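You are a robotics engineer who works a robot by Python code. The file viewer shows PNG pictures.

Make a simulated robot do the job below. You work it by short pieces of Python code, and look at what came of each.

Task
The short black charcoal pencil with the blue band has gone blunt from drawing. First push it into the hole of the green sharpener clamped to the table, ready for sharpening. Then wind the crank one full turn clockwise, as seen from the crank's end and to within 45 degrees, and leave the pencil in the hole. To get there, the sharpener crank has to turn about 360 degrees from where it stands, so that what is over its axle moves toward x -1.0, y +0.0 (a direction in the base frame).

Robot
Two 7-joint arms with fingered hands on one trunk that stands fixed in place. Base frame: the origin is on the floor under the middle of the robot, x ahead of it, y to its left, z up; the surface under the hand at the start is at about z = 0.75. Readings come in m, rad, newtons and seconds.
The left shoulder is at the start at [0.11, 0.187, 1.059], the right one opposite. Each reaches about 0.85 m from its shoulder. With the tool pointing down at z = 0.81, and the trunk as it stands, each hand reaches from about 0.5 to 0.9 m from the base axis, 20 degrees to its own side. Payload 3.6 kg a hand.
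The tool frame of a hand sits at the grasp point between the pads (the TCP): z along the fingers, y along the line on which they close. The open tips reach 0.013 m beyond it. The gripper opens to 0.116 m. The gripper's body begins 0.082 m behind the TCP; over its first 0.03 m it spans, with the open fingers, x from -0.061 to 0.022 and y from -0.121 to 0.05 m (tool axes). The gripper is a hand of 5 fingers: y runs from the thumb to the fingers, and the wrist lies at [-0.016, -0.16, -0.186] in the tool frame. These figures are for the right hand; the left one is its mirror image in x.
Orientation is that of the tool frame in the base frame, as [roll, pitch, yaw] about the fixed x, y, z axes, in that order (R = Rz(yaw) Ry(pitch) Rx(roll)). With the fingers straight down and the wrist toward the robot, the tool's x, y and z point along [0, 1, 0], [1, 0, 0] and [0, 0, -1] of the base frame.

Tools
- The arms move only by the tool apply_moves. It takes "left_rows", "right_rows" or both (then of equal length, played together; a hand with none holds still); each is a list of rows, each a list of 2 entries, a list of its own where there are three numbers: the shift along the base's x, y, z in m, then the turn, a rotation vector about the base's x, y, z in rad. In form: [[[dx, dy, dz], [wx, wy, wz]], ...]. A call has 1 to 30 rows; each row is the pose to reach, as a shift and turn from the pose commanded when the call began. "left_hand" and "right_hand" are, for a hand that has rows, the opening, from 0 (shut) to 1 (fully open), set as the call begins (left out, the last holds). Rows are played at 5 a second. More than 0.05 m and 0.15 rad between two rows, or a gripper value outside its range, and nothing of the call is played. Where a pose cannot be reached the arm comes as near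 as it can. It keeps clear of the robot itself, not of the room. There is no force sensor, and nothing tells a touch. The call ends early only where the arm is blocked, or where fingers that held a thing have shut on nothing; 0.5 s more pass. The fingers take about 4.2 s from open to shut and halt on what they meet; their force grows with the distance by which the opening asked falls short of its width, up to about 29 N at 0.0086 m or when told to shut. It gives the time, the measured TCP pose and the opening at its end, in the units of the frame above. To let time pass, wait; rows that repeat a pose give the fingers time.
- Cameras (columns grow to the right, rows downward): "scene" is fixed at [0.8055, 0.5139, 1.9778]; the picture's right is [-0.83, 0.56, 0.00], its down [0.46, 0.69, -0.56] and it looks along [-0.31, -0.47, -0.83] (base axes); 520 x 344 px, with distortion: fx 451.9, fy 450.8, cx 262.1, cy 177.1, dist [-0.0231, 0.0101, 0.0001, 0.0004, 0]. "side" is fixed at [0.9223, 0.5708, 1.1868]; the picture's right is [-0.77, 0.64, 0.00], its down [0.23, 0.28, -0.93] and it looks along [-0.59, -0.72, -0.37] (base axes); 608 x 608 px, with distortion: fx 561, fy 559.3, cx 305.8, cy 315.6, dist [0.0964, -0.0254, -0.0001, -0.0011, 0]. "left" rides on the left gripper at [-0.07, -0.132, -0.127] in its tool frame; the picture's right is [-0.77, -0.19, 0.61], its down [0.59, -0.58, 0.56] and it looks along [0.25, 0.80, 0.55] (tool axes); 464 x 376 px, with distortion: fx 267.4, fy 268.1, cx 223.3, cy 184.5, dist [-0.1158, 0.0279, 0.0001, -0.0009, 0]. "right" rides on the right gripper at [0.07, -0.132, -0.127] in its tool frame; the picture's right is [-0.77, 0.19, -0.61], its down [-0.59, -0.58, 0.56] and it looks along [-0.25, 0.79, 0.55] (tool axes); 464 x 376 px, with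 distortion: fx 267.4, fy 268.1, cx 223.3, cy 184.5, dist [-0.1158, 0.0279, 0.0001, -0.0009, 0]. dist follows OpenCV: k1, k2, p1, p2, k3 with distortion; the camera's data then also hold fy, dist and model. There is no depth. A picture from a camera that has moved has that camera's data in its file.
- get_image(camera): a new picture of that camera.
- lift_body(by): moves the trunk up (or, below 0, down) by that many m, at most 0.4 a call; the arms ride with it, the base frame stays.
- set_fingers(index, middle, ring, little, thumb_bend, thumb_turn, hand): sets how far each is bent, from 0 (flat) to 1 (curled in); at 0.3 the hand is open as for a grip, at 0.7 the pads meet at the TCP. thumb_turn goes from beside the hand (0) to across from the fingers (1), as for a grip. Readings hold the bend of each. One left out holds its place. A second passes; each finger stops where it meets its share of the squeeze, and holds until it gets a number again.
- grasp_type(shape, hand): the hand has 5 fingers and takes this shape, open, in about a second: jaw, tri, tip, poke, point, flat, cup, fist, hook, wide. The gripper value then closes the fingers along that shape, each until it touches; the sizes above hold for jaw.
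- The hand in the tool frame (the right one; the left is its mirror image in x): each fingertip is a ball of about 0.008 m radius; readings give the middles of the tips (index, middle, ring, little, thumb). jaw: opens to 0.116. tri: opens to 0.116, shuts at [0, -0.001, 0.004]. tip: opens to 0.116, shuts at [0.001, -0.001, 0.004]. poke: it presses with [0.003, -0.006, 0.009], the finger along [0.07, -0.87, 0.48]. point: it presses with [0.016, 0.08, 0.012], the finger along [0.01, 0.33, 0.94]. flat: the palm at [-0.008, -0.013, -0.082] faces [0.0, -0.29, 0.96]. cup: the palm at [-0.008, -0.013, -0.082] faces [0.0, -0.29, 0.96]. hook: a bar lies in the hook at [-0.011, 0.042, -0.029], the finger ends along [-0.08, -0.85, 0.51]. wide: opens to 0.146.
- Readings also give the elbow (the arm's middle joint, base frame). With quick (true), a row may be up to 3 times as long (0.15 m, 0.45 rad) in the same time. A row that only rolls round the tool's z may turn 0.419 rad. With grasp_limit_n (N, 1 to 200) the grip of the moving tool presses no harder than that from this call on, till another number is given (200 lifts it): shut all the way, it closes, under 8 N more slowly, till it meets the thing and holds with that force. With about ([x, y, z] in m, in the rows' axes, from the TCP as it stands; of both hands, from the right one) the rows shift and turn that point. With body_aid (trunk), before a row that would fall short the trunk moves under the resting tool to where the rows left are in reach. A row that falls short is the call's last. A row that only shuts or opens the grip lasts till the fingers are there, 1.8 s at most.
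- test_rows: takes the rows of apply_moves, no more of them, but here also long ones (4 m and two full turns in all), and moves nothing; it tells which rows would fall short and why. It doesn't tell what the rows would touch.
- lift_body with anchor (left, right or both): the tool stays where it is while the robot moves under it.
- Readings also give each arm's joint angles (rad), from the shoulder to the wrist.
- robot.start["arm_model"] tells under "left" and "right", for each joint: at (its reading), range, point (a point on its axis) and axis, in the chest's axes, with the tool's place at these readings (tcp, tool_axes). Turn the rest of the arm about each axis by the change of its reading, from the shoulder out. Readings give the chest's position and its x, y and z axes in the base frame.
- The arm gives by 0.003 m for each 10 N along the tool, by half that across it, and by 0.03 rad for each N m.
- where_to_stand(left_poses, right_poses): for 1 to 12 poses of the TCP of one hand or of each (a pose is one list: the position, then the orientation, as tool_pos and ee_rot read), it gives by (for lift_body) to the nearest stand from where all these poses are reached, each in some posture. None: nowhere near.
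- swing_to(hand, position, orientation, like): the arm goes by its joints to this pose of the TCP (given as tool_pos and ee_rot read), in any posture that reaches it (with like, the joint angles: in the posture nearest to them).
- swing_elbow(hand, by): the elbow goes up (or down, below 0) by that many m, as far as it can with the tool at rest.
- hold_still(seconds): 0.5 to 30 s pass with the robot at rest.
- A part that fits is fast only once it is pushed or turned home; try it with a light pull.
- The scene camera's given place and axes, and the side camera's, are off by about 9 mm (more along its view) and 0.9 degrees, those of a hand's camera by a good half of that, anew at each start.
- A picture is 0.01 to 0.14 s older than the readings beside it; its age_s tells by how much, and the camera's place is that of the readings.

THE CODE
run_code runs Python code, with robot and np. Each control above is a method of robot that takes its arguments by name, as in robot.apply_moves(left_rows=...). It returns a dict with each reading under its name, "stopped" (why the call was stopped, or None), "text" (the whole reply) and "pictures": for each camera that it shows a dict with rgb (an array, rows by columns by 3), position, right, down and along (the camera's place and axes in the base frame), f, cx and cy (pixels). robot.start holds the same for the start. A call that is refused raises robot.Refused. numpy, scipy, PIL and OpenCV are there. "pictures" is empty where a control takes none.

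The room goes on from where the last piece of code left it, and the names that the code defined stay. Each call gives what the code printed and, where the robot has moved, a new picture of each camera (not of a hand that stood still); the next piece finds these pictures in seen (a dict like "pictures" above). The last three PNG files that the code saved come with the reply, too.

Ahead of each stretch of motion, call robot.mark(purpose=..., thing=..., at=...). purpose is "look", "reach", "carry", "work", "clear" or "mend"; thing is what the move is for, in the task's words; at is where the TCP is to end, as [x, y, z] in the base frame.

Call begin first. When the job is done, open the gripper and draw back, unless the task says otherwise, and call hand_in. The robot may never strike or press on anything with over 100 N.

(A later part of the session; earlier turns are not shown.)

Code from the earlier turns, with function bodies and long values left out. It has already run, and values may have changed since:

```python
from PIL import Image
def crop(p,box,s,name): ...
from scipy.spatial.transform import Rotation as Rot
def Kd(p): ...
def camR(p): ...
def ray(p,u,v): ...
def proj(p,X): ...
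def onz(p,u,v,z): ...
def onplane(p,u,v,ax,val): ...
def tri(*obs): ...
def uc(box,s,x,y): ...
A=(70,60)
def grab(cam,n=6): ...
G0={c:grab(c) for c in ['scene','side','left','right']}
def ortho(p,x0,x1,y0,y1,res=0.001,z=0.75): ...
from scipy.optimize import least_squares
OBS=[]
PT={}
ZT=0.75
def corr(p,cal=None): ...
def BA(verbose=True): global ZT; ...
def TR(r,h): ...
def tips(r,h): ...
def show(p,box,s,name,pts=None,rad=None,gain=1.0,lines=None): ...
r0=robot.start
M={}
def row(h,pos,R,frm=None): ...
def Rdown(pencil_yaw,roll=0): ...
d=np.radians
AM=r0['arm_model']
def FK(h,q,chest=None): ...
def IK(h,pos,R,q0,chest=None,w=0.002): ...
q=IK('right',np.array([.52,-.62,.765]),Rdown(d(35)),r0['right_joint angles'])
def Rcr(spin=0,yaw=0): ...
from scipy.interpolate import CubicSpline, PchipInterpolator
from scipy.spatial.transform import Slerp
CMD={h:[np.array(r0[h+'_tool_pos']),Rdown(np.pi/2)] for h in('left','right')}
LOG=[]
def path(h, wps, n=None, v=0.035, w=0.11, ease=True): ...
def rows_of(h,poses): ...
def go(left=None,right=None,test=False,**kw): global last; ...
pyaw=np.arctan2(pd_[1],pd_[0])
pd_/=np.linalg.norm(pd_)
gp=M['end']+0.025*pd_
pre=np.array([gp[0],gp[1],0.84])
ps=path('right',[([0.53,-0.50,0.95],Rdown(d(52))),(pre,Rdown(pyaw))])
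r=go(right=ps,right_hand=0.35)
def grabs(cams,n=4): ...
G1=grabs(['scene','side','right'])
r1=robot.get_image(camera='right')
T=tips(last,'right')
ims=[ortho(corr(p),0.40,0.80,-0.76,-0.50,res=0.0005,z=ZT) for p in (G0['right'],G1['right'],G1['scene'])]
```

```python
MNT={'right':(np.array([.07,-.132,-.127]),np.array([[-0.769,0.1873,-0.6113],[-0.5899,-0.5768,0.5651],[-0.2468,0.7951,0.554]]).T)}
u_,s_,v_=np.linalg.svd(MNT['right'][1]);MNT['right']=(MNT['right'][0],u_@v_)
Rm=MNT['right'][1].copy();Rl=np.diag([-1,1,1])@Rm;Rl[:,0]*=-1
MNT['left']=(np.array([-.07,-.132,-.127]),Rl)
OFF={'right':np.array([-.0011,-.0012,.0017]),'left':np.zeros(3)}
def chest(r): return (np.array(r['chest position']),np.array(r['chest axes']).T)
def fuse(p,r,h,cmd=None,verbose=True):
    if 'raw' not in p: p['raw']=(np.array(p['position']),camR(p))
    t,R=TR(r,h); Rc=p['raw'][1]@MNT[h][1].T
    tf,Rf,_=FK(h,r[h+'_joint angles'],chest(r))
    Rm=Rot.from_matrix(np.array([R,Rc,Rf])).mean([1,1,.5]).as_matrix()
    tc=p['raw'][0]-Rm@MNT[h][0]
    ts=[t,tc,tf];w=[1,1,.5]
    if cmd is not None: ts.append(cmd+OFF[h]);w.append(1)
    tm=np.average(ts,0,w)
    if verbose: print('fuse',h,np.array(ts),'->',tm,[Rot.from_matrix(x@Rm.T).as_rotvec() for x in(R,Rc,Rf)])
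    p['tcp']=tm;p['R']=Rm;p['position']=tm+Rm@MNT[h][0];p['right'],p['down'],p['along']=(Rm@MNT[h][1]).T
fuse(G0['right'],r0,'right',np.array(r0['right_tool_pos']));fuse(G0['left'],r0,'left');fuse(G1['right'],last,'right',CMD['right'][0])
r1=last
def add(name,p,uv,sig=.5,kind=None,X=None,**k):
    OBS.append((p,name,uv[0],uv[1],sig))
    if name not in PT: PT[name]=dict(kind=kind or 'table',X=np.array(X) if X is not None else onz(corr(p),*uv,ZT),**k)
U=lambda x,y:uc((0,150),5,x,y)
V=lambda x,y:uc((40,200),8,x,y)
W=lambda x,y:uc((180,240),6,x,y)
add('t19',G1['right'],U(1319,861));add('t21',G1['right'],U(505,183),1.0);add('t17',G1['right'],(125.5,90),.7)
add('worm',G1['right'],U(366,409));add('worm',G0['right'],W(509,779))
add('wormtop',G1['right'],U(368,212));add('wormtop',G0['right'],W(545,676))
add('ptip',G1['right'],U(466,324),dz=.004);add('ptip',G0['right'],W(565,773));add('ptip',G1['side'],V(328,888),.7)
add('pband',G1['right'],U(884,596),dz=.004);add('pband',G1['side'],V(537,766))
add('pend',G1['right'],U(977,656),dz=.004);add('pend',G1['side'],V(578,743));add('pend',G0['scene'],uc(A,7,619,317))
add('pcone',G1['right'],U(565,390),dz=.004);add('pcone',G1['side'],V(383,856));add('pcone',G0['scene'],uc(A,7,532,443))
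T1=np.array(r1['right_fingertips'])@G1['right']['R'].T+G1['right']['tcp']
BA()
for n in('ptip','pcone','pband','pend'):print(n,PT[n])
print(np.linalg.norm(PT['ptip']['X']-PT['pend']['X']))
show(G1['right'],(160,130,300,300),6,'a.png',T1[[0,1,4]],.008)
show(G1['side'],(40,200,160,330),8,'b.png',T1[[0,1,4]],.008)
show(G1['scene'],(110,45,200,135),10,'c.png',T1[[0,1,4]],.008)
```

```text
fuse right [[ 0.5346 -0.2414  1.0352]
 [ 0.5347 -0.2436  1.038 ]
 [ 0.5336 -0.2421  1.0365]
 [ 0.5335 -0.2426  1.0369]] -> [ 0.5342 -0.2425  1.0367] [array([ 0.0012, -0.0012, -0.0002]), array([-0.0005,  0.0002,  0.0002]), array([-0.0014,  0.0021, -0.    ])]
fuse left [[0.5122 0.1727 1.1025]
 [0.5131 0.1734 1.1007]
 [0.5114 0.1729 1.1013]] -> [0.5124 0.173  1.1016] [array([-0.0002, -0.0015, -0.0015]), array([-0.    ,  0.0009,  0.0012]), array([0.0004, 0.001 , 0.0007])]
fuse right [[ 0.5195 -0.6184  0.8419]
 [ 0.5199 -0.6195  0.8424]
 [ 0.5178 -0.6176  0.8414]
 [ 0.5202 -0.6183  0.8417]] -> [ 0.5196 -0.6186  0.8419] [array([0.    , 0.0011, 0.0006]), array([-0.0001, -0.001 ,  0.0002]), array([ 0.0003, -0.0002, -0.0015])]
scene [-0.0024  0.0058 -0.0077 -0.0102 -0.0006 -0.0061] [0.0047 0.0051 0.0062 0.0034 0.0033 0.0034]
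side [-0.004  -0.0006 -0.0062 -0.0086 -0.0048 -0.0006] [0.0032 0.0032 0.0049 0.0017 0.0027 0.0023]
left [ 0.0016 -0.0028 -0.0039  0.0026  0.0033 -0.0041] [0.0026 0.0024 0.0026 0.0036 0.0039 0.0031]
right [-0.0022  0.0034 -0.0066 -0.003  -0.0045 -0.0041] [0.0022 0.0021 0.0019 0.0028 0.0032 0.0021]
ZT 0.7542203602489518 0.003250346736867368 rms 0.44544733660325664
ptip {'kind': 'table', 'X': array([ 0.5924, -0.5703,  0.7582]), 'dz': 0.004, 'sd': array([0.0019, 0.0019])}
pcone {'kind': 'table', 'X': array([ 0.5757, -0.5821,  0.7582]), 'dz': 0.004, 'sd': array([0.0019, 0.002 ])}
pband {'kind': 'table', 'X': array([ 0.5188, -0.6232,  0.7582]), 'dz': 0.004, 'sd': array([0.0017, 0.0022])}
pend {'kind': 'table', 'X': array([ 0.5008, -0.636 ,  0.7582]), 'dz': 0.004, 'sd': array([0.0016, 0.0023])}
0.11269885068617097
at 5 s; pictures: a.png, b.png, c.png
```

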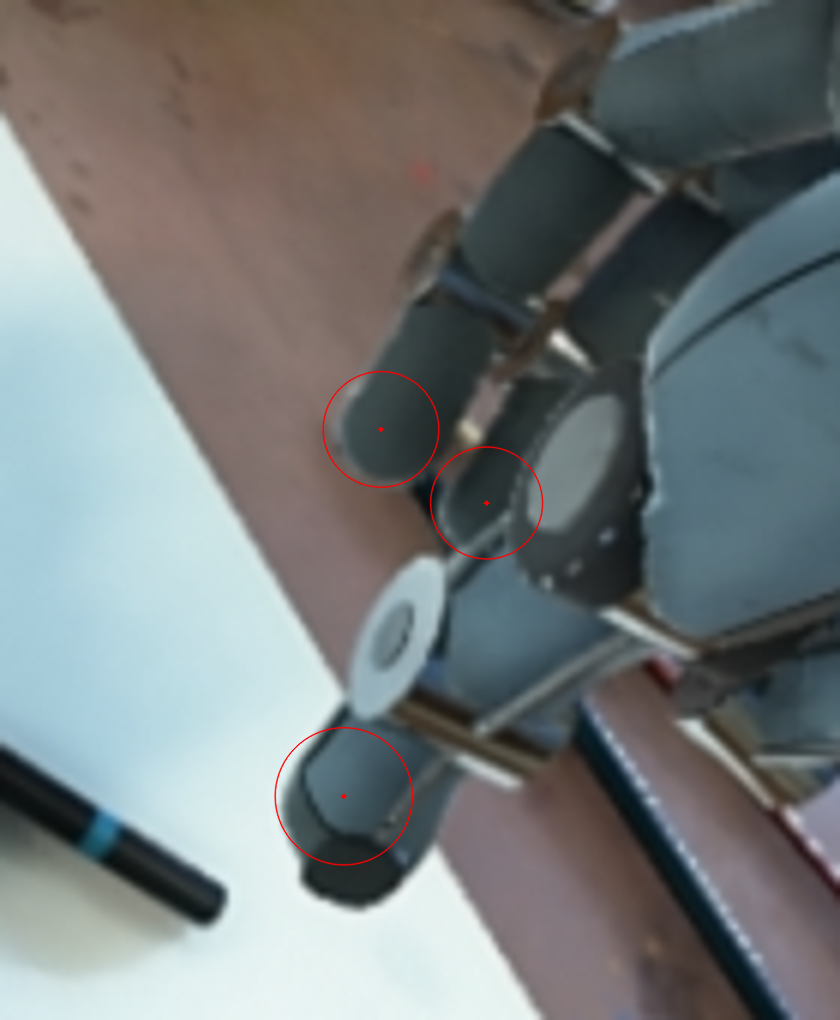

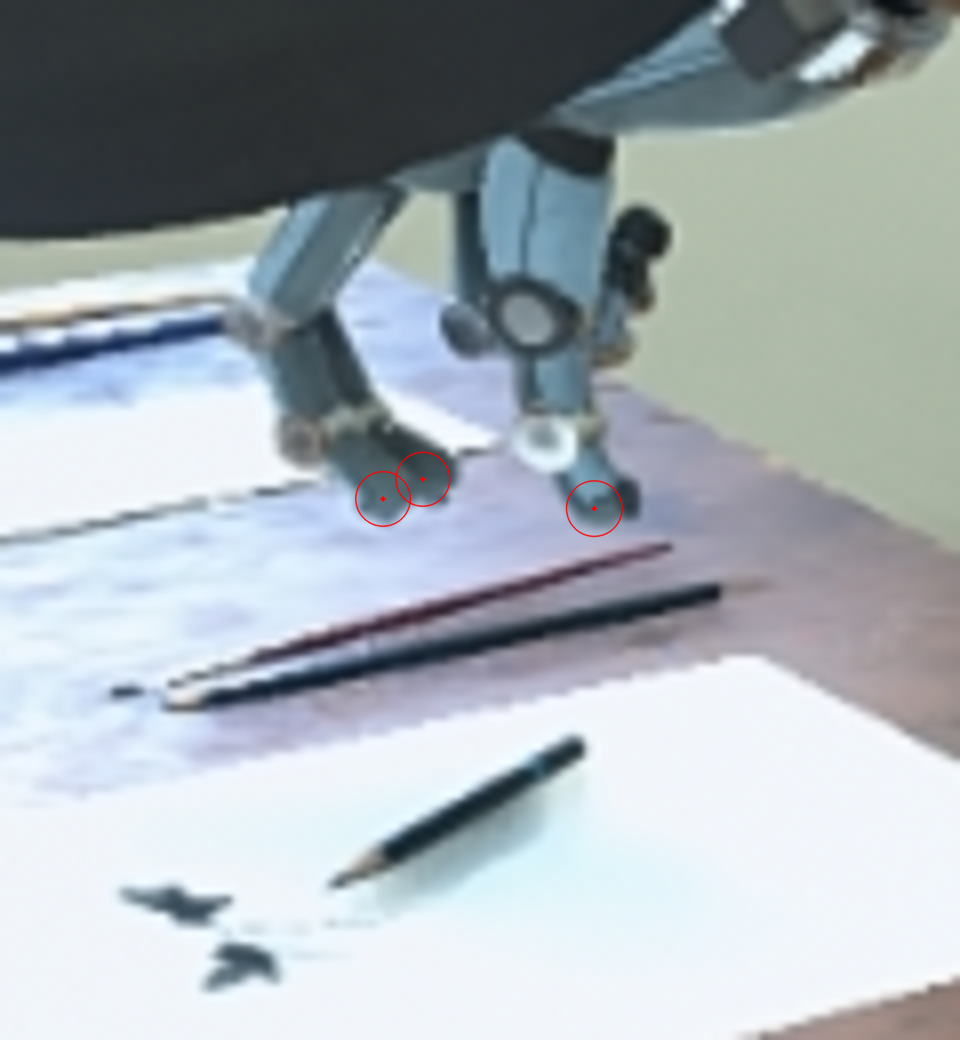

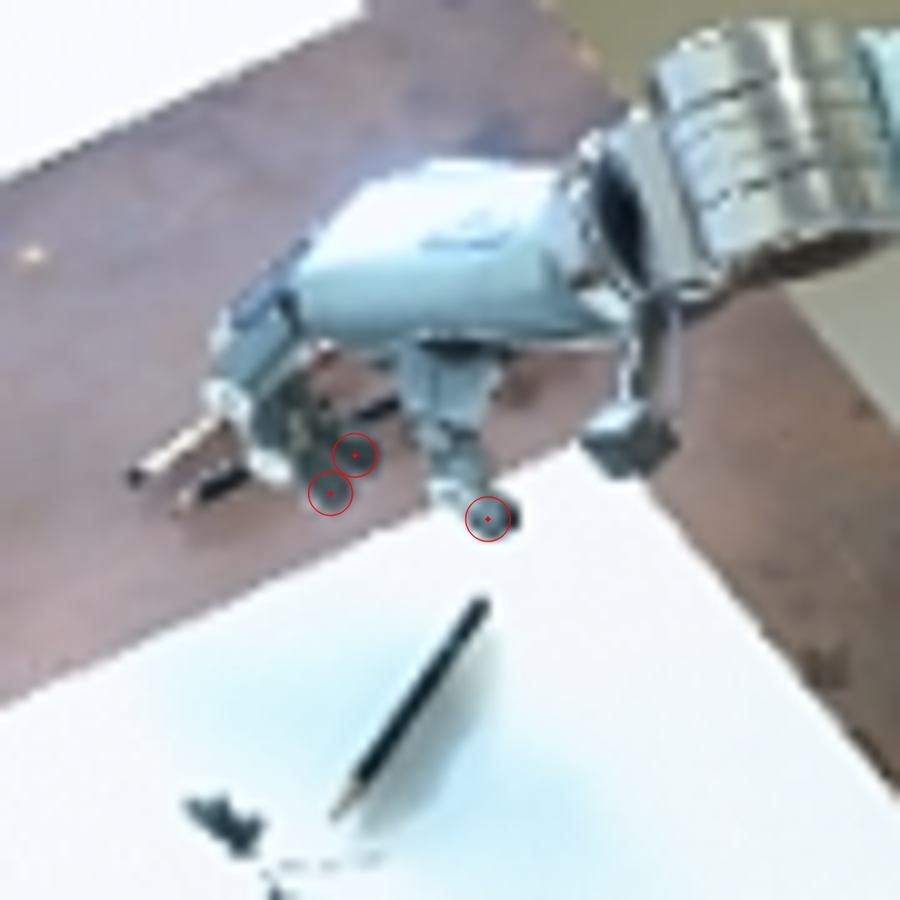

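```python
pd_=PT['ptip']['X']-PT['pend']['X'];pyaw=np.arctan2(pd_[1],pd_[0]);pd_/=np.linalg.norm(pd_)
gp=PT['pend']['X']+0.025*pd_;print(gp,np.degrees(pyaw))
tgt=np.array([gp[0],gp[1],0.770])-OFF['right']
r=go(right=path('right',[(tgt,Rdown(pyaw))],n=5),right_hand=0.22)
G2=grabs(['scene','side','right']);fuse(G2['right'],last,'right',CMD['right'][0]);r2=last
T2=np.array(r2['right_fingertips'])@G2['right']['R'].T+G2['right']['tcp']
pp=[PT[n]['X'] for n in('ptip','pcone','pband','pend','worm','wormtop')]
show(G2['right'],(0,100,300,290),5,'a.png',pp+list(T2[[0,1,4]]))
show(G2['side'],(55,250,135,330),12,'b.png',list(T2[[0,1,4]]))
```

```text
[ 0.5211 -0.6214  0.7582] 35.62692629630493
right cmd [ 0.5222 -0.6202  0.7683] meas [ 0.5235 -0.6212  0.7711] err [ 0.0013 -0.001   0.0028] [-0.0034  0.0037 -0.0018] open 0.0255 
 tips [[0.0088, 0.0206, 0.004], [-0.0108, 0.0205, 0.0052], [-0.0259, -0.0272, -0.0514], [-0.0369, -0.0288, -0.0605], [-0.0006, -0.0215, 0.0041]] bend [0.61, 0.61, 0.95, 0.96, 0.6, 1.0] 
 q [0.218, 1.084, 0.26, 1.618, 0.401, -1.295, 0.944] elbow [0.136, -0.4675, 0.902]
stopped None t 6.6 chest [0.0666, 0.0001, 1.0493]
fuse right [[ 0.5235 -0.6212  0.7711]
 [ 0.5238 -0.6221  0.7713]
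 [ 0.522  -0.6208  0.7702]
 [ 0.5211 -0.6214  0.77  ]] -> [ 0.5227 -0.6215  0.7707] [array([0.0004, 0.001 , 0.0005]), array([-0.0003, -0.0014, -0.0008]), array([-0.0001,  0.0008,  0.0005])]
at 7 s; pictures: scene, right, side, a.png, b.png
```

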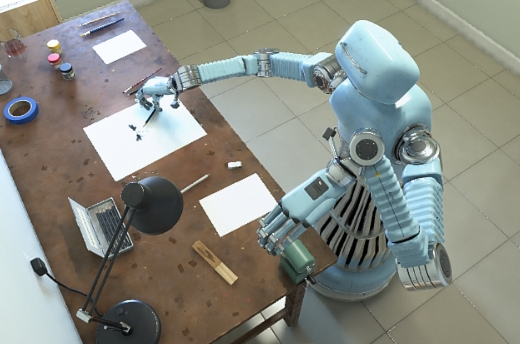

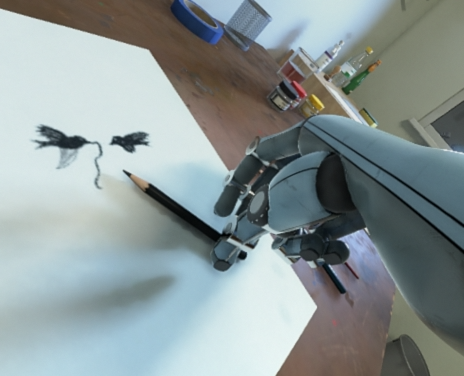

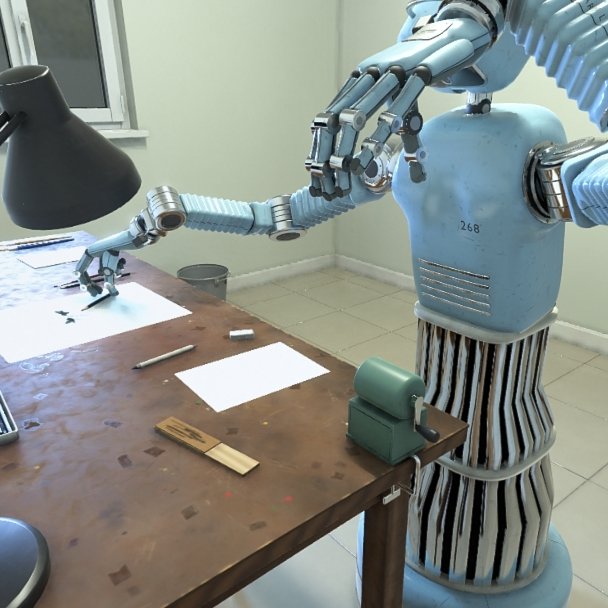

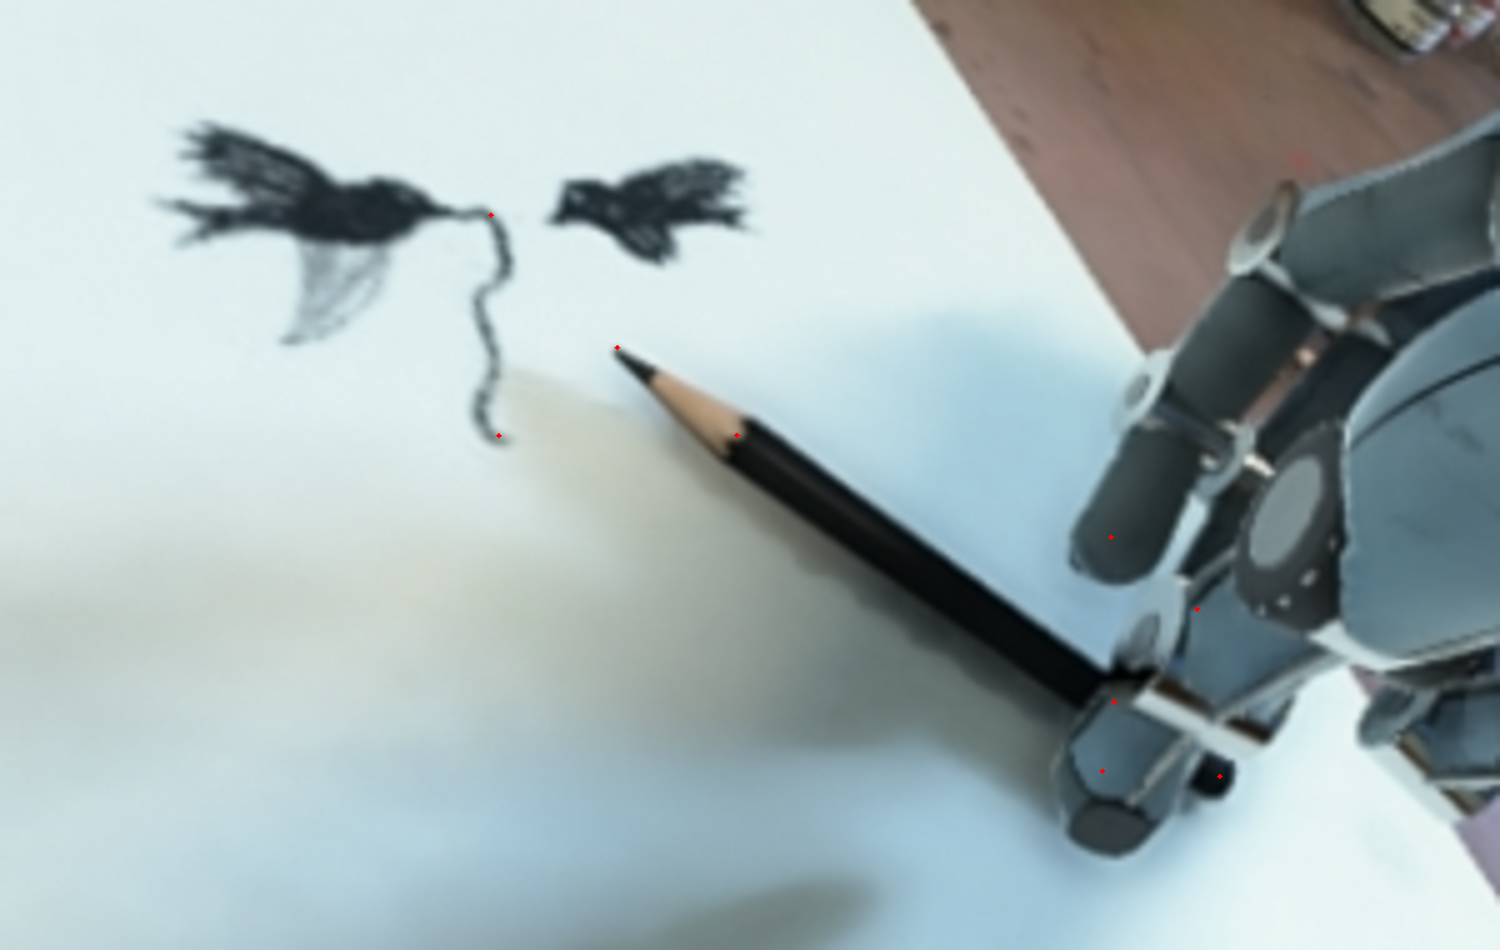

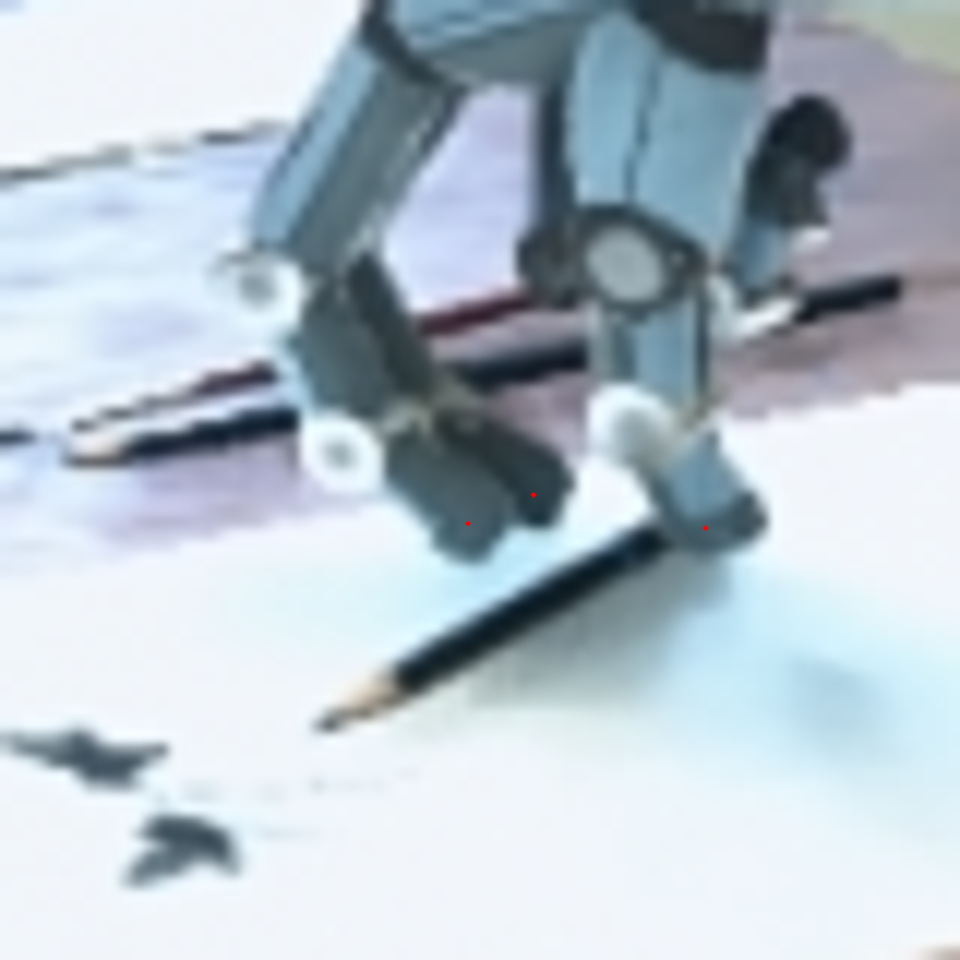

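```python
tgt=CMD['right'][0]+[-0.0008,0,-0.0065]
r=go(right=[(tgt,CMD['right'][1])])
G3=grabs(['side','right']);fuse(G3['right'],last,'right',CMD['right'][0]);r3=last
T3=np.array(r3['right_fingertips'])@G3['right']['R'].T+G3['right']['tcp']
show(G3['right'],(0,100,300,290),5,'a.png',pp+list(T3[[0,1,4]]))
show(G3['side'],(55,250,135,330),12,'b.png',list(T3[[0,1,4]]))
```

```text
right cmd [ 0.5214 -0.6202  0.7618] meas [ 0.5212 -0.6207  0.764 ] err [-0.0002 -0.0005  0.0022] [-0.0034  0.0037 -0.0018] open 0.0255 
 tips [[0.0088, 0.0206, 0.004], [-0.0108, 0.0205, 0.0052], [-0.0259, -0.0272, -0.0514], [-0.0369, -0.0288, -0.0605], [-0.0006, -0.0215, 0.0041]] bend [0.61, 0.61, 0.95, 0.96, 0.6, 1.0] 
 q [0.215, 1.075, 0.257, 1.613, 0.393, -1.283, 0.948] elbow [0.1343, -0.466, 0.9026]
stopped None t 7.3 chest [0.0666, 0.0001, 1.0493]
fuse right [[ 0.5212 -0.6207  0.764 ]
 [ 0.5232 -0.6227  0.7647]
 [ 0.522  -0.6209  0.765 ]
 [ 0.5203 -0.6214  0.7635]] -> [ 0.5216 -0.6215  0.7642] [array([-0.0011,  0.0014,  0.0002]), array([ 0.0011, -0.0004,  0.0002]), array([ 0.0001, -0.002 , -0.0009])]
at 7 s; pictures: scene, right, side, a.png, b.png
```

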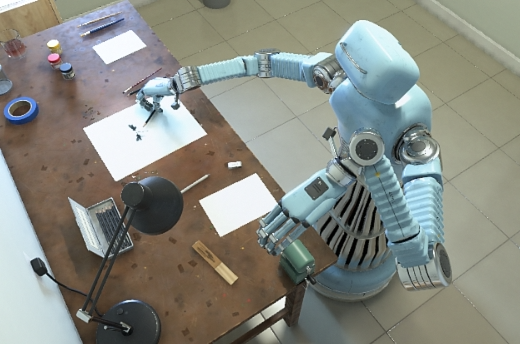

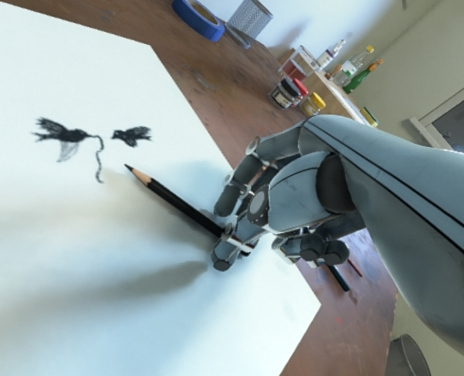

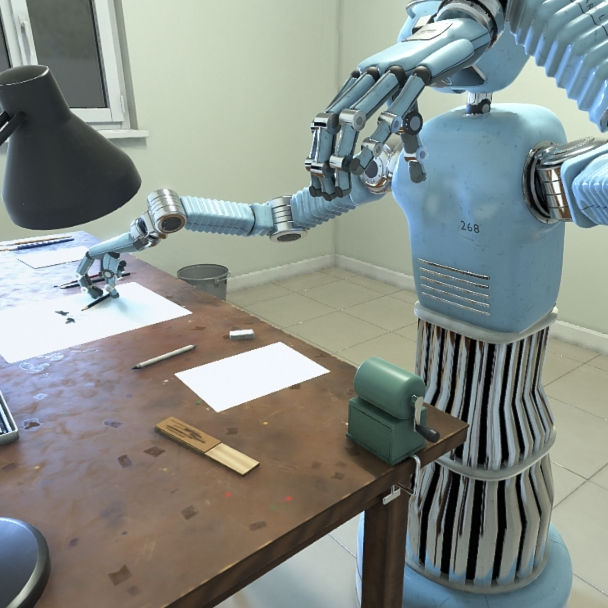

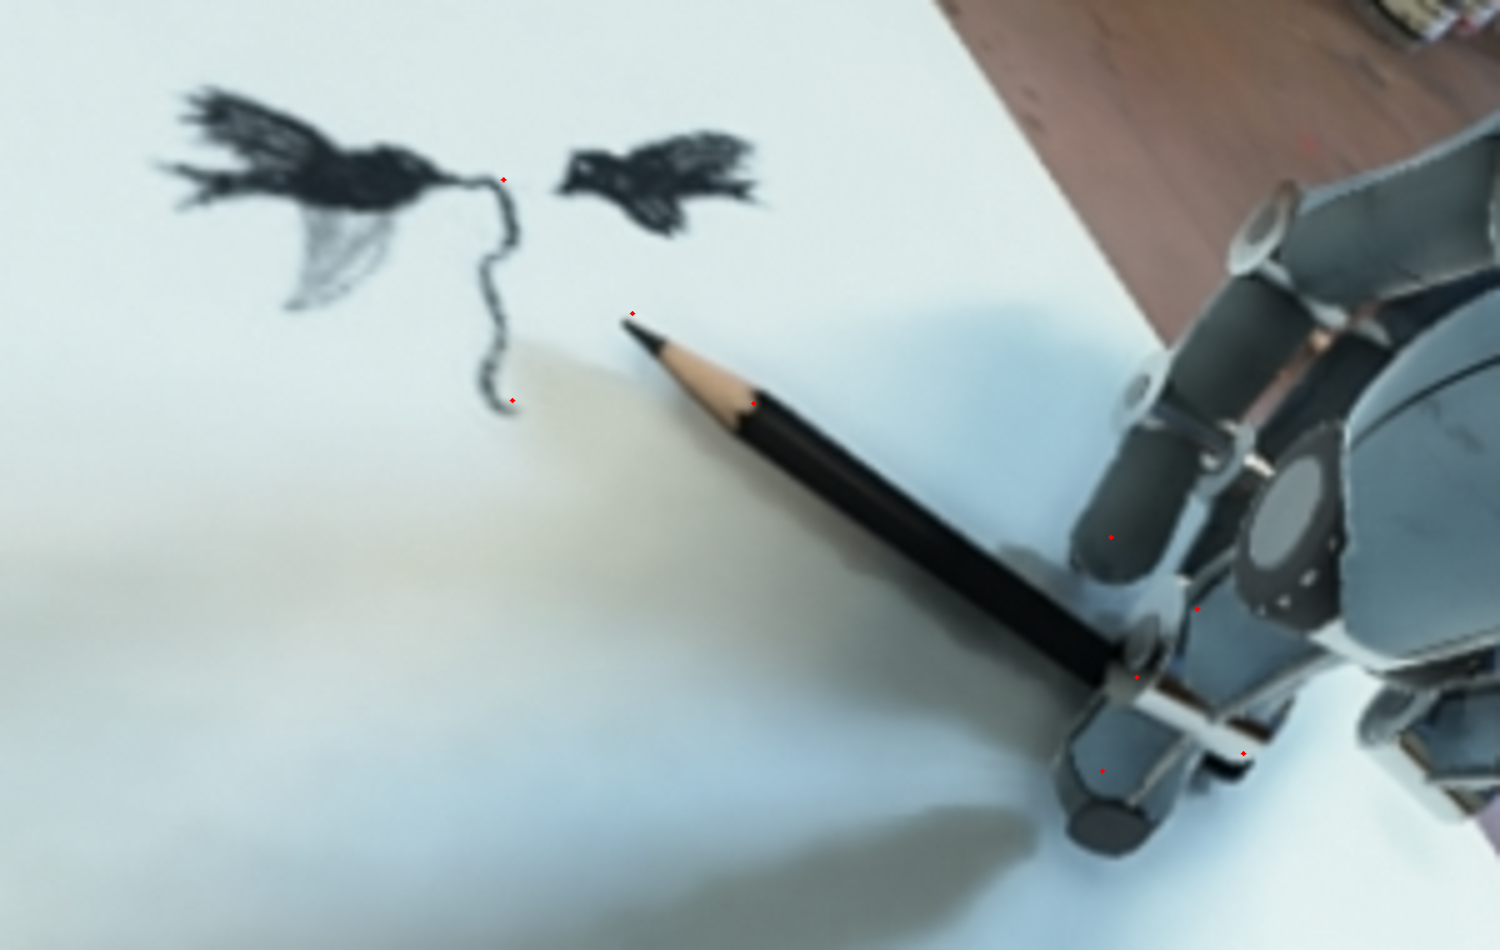

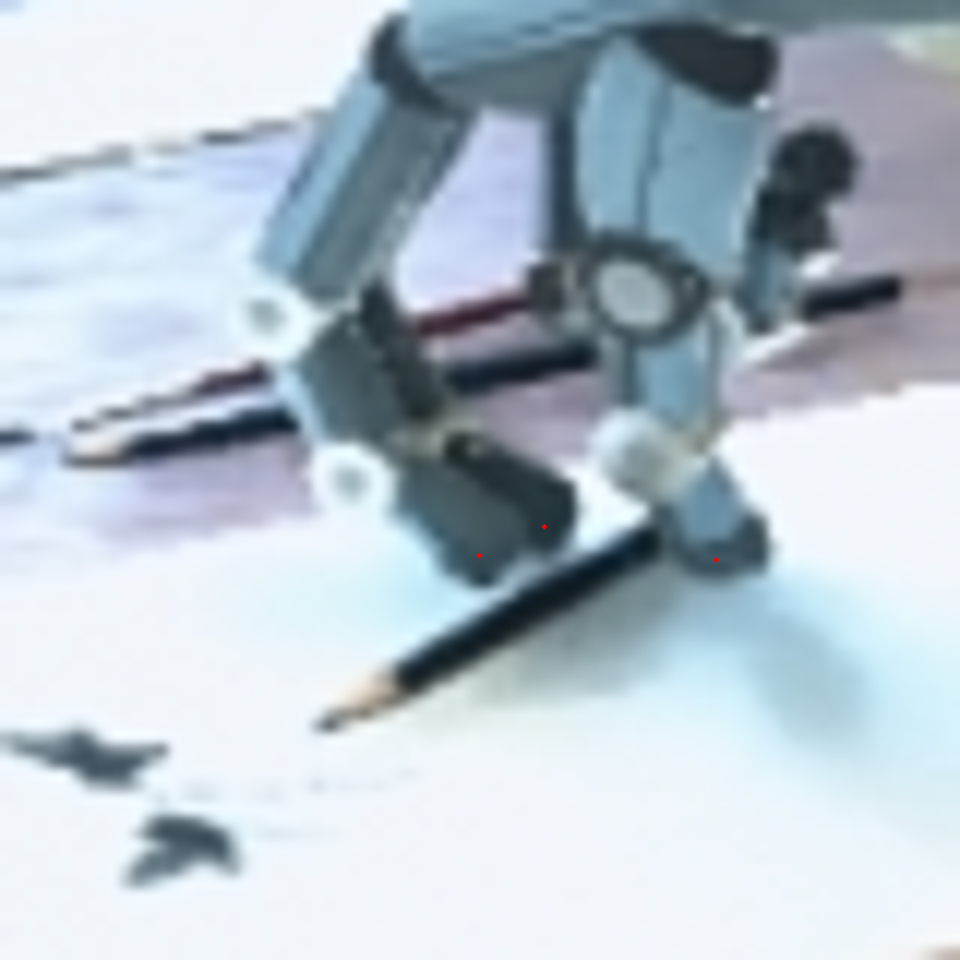

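```python
tgt=CMD['right'][0]+[0,0,-0.0017]
r=go(right=[(tgt,CMD['right'][1])]*2,right_hand=0.0,grasp_limit_n=20)
print(r['text'])
G4=grabs(['side','right']);fuse(G4['right'],last,'right',CMD['right'][0]);r4=last
T4=np.array(r4['right_fingertips'])@G4['right']['R'].T+G4['right']['tcp']
show(G4['right'],(0,100,300,290),5,'a.png',pp+list(T4[[0,1,4]]))
show(G4['side'],(55,250,135,330),12,'b.png',list(T4[[0,1,4]]))
```

```text
right cmd [ 0.5214 -0.6202  0.7601] meas [ 0.5203 -0.6191  0.7624] err [-0.0011  0.0011  0.0023] [-0.0034  0.0037 -0.0018] open 0.0056 
 tips [[0.01, 0.0074, 0.0043], [-0.0098, 0.008, 0.0054], [-0.0259, -0.0272, -0.0514], [-0.0369, -0.0288, -0.0605], [-0.0002, -0.0139, 0.0043]] bend [0.7, 0.7, 0.95, 0.96, 0.66, 1.0] 
 q [0.211, 1.072, 0.257, 1.616, 0.389, -1.283, 0.949] elbow [0.1327, -0.4632, 0.9004]
stopped None t 8.2 chest [0.0664, 0.0004, 1.0493]
t: 8.2
left_tool_pos: [0.512, 0.173, 1.1027]
left_ee_rot: [3.14, 0.0, 1.57]
left_opening: 0.1159
left_shape: jaw
left_bend: [0.3, 0.3, 0.3, 0.3, 0.3, 0.98]
left_fingertips: [[-0.0091, 0.0666, 0.0046], [0.0094, 0.0665, 0.0046], [0.0279, 0.0656, 0.0002], [0.0439, 0.0661, -0.021], [-0.0001, -0.0671, 0.004]]
left_joint angles: [1.522, 1.169, -0.274, 2.166, 1.26, -2.009, 1.049]
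left_elbow: [0.3312, 0.4046, 1.0991]
right_tool_pos: [0.5203, -0.6191, 0.7624]
right_ee_rot: [3.141, 0.005, 0.62]
right_opening: 0.0056
right_shape: tri
right_bend: [0.7, 0.7, 0.95, 0.96, 0.66, 1.0]
right_fingertips: [[0.01, 0.0074, 0.0043], [-0.0098, 0.008, 0.0054], [-0.0259, -0.0272, -0.0514], [-0.0369, -0.0288, -0.0605], [-0.0002, -0.0139, 0.0043]]
right_joint angles: [0.211, 1.072, 0.257, 1.616, 0.389, -1.283, 0.949]
right_elbow: [0.1327, -0.4632, 0.9004]
right joints allow a turn about the tool's z of: [1.222, -1.396]
trunk travel left (down, up): [-0.242, 0.52]
chest position: [0.0664, 0.0004, 1.0493]
chest axes: [[0.9751, 0.0, -0.222], [0.0, 1.0, -0.0001], [0.222, 0.0001, 0.9751]]
fuse right [[ 0.5203 -0.6191  0.7624]
 [ 0.5223 -0.6218  0.7634]
 [ 0.5207 -0.6203  0.7635]
 [ 0.5203 -0.6214  0.7618]] -> [ 0.5209 -0.6207  0.7627] [array([-0.0005,  0.0008,  0.0007]), array([ 0.0009, -0.0005, -0.0004]), array([-0.0009, -0.0007, -0.0006])]
at 8 s; pictures: scene, right, side, a.png, b.png
```

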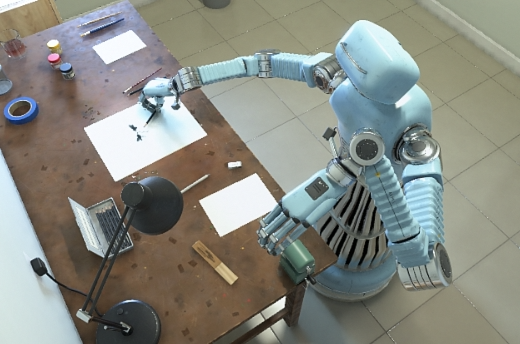

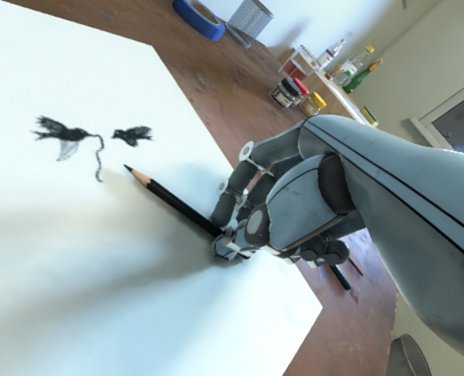

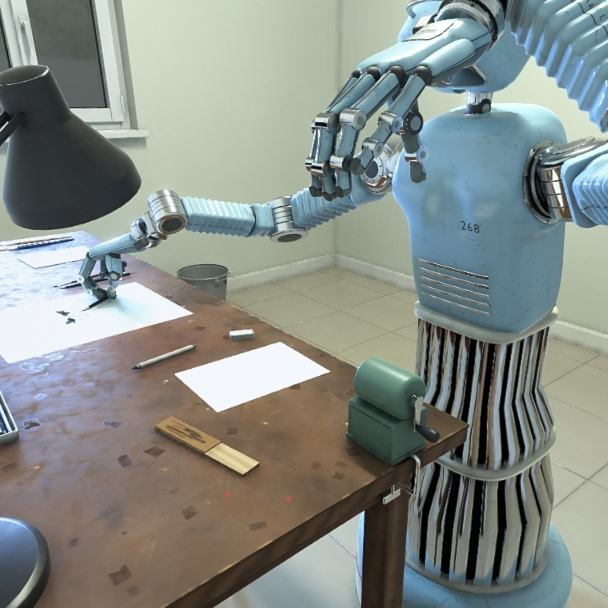

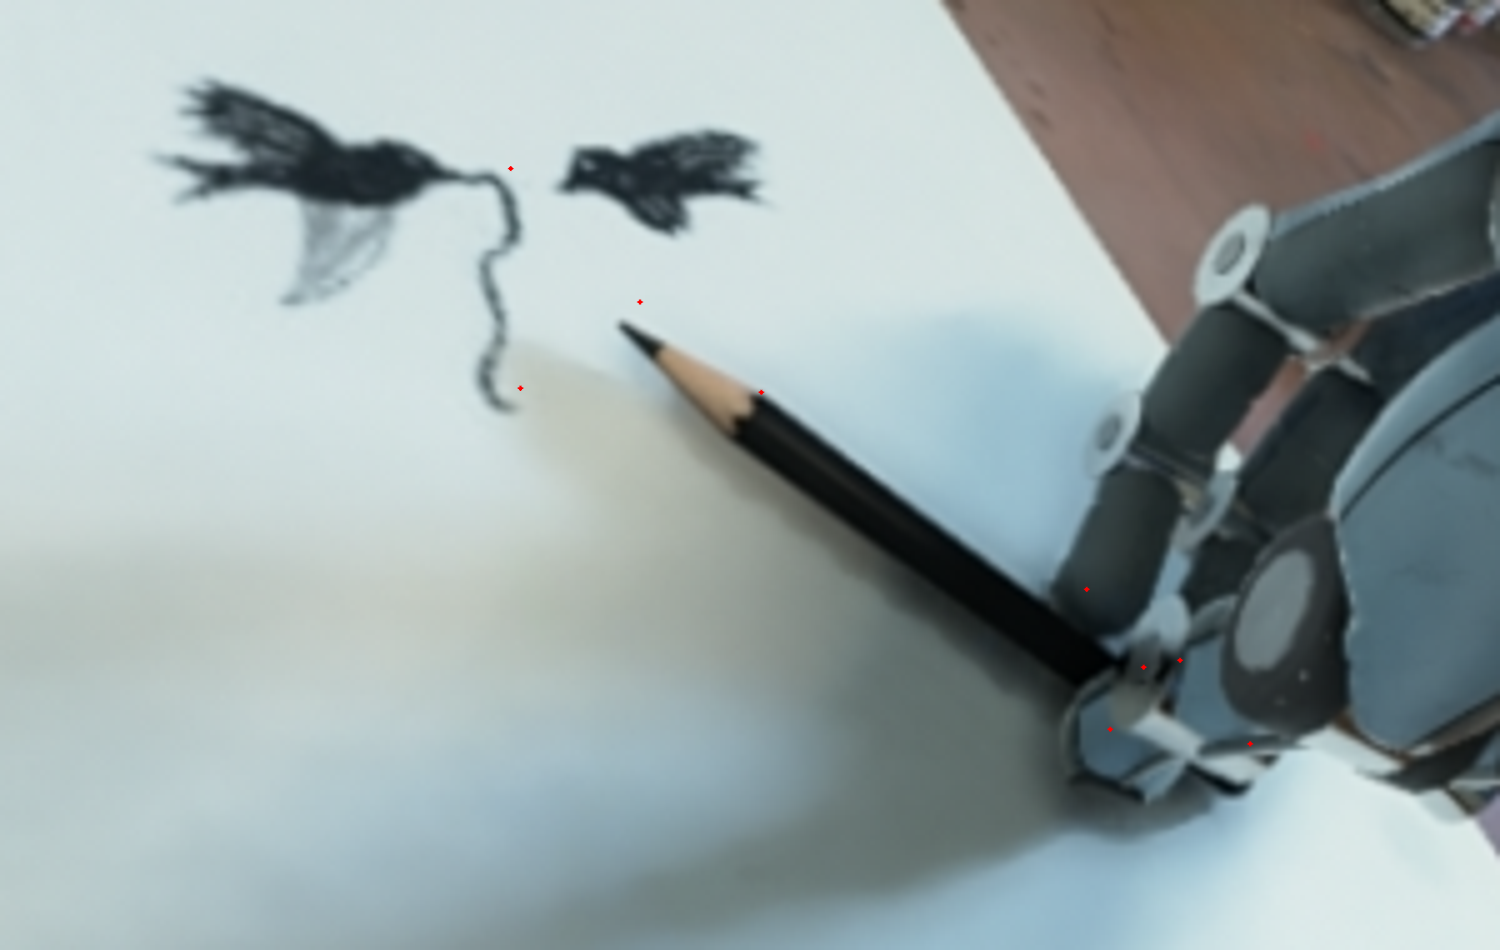

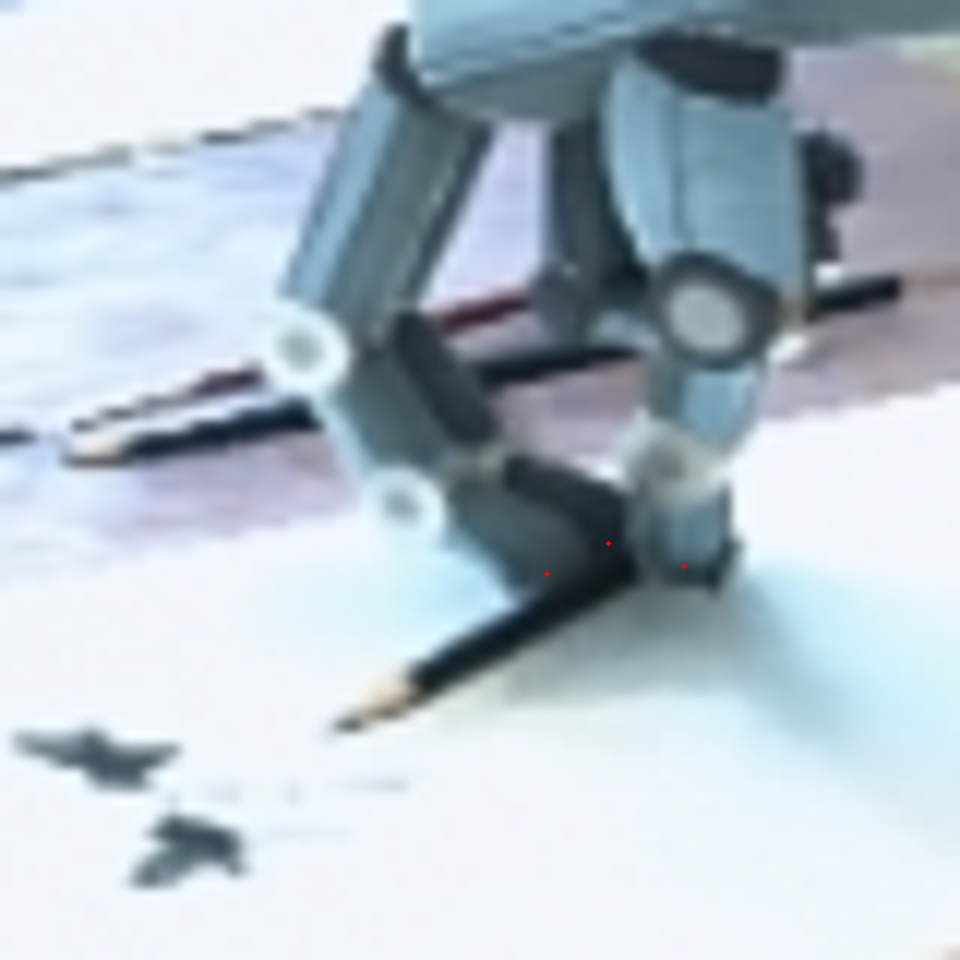

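```python
robot.mark(purpose='carry',thing='short black charcoal pencil with the blue band',at=[0.455,-0.02,0.845])
p0=CMD['right'][0]
r=go(right=path('right',[(p0+[0,0.002,0.025],CMD['right'][1]),(p0+[0,0.02,0.06],CMD['right'][1])],n=4))
G5=grabs(['side','right','scene']);fuse(G5['right'],last,'right',CMD['right'][0]);r5=last
T5=np.array(r5['right_fingertips'])@G5['right']['R'].T+G5['right']['tcp']
show(G5['right'],(0,100,300,290),5,'a.png',list(T5[[0,1,4]]))
show(G5['side'],(55,225,135,305),12,'b.png',list(T5[[0,1,4]]))
```

```text
right cmd [ 0.5214 -0.6002  0.8201] meas [ 0.5218 -0.601   0.8225] err [ 0.0004 -0.0008  0.0024] [-0.0034  0.0037 -0.0018] open 0.0084 
 tips [[0.0086, 0.0044, 0.0046], [-0.0098, 0.0056, 0.0047], [-0.0264, -0.0267, -0.0596], [-0.0373, -0.0284, -0.0672], [-0.0005, -0.0097, 0.0031]] bend [0.71, 0.71, 0.99, 1.0, 0.63, 1.0] 
 q [0.237, 1.152, 0.3, 1.724, 0.464, -1.44, 0.96] elbow [0.139, -0.4741, 0.9249]
stopped None t 9.6 chest [0.0664, 0.0001, 1.0497]
fuse right [[ 0.5218 -0.601   0.8225]
 [ 0.5226 -0.6031  0.8234]
 [ 0.5206 -0.6014  0.8228]
 [ 0.5203 -0.6014  0.8218]] -> [ 0.5214 -0.6018  0.8226] [array([0.0006, 0.0011, 0.0009]), array([-0.0006, -0.001 , -0.0005]), array([-0.0001, -0.0001, -0.0006])]
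at 10 s; pictures: scene, right, side, a.png, b.png
```

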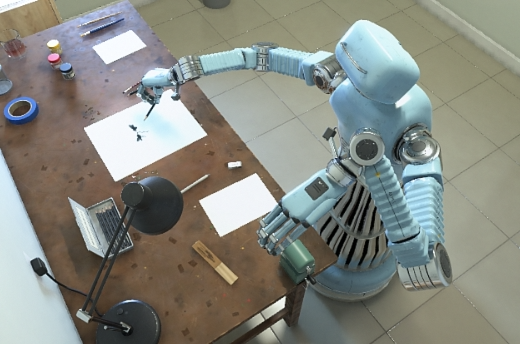

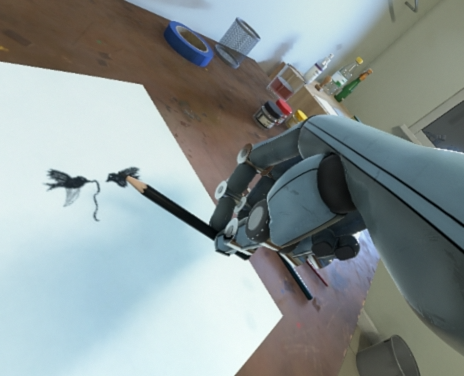

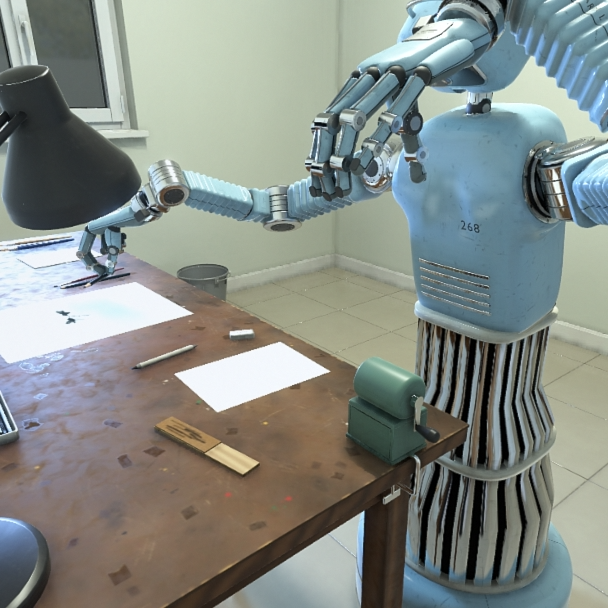

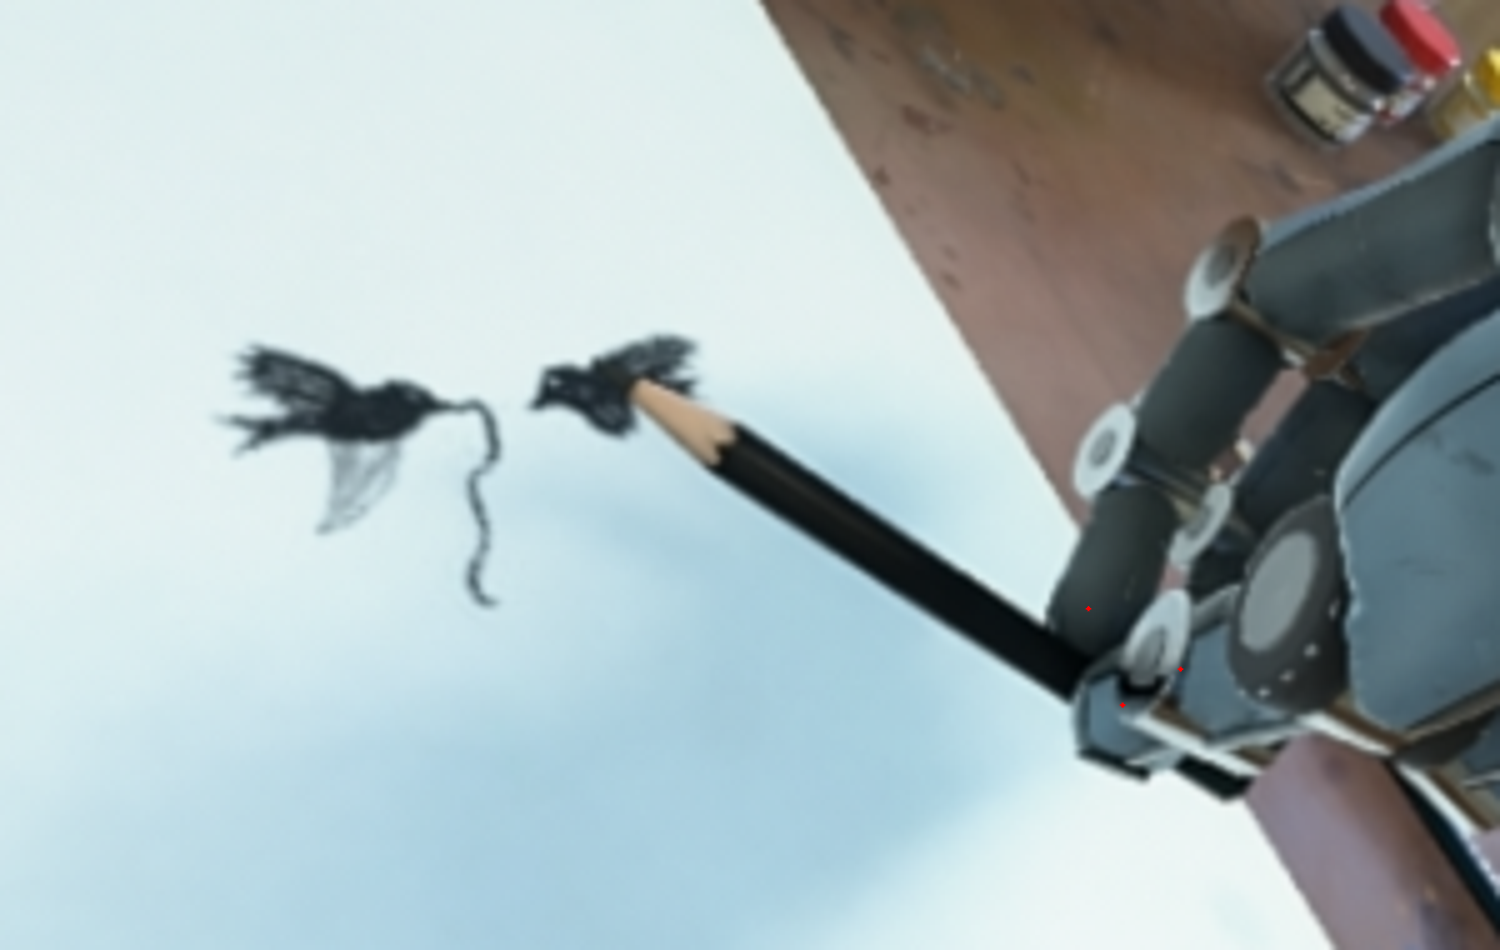

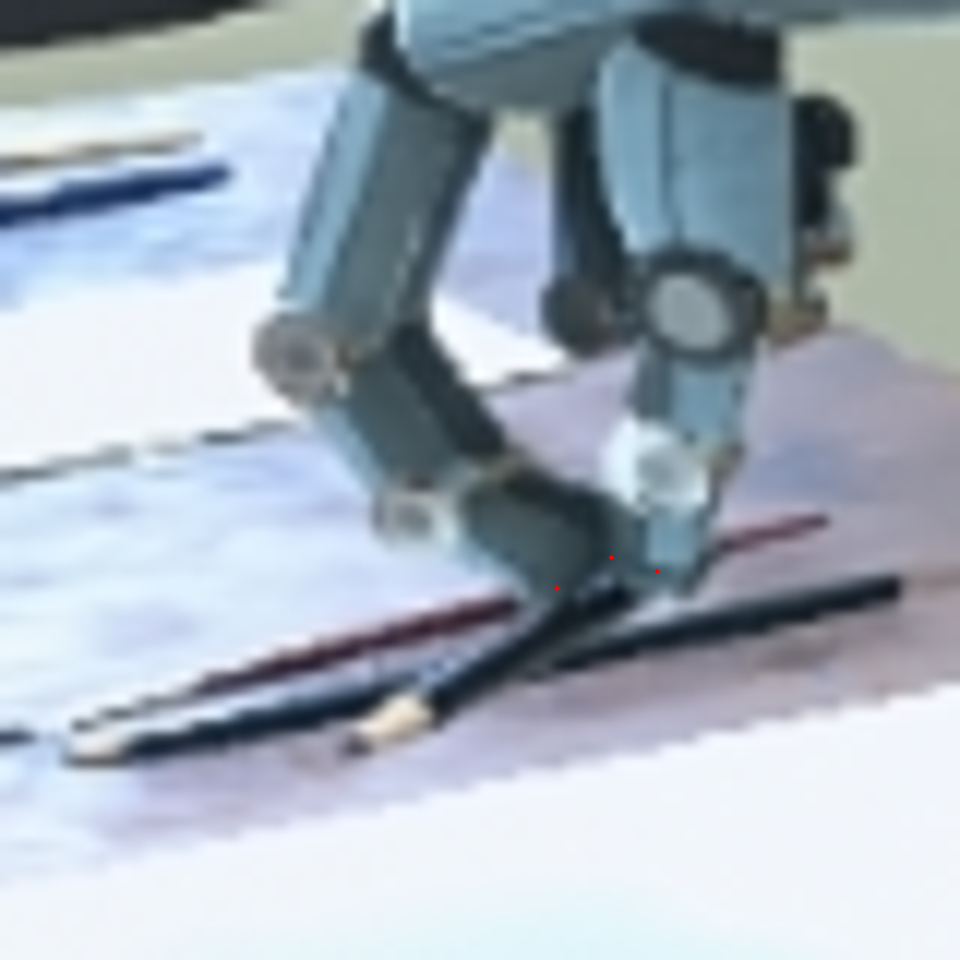

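```python
G5b=grabs(['side','right','scene'],8);fuse(G5b['right'],last,'right',CMD['right'][0])
a=[show(G['right'],(185,195,275,275),7,'a.png',gain=1.7) for G in(G4,G5b)]
Image.fromarray(np.hstack(a)).save('a.png')
a=[show(G['side'],b,14,'b.png',gain=1.3) for G,b in((G4,(78,270,124,316)),(G5b,(78,246,124,292)))]
Image.fromarray(np.hstack(a)).save('b.png')
show(G5b['scene'],(130,70,190,130),14,'c.png',gain=1.2);
```

```text
fuse right [[ 0.5218 -0.601   0.8225]
 [ 0.5226 -0.6031  0.8234]
 [ 0.5206 -0.6014  0.8228]
 [ 0.5203 -0.6014  0.8218]] -> [ 0.5214 -0.6018  0.8226] [array([0.0006, 0.0011, 0.0009]), array([-0.0006, -0.001 , -0.0005]), array([-0.0001, -0.0001, -0.0006])]
at 10 s; pictures: a.png, b.png, c.png
```

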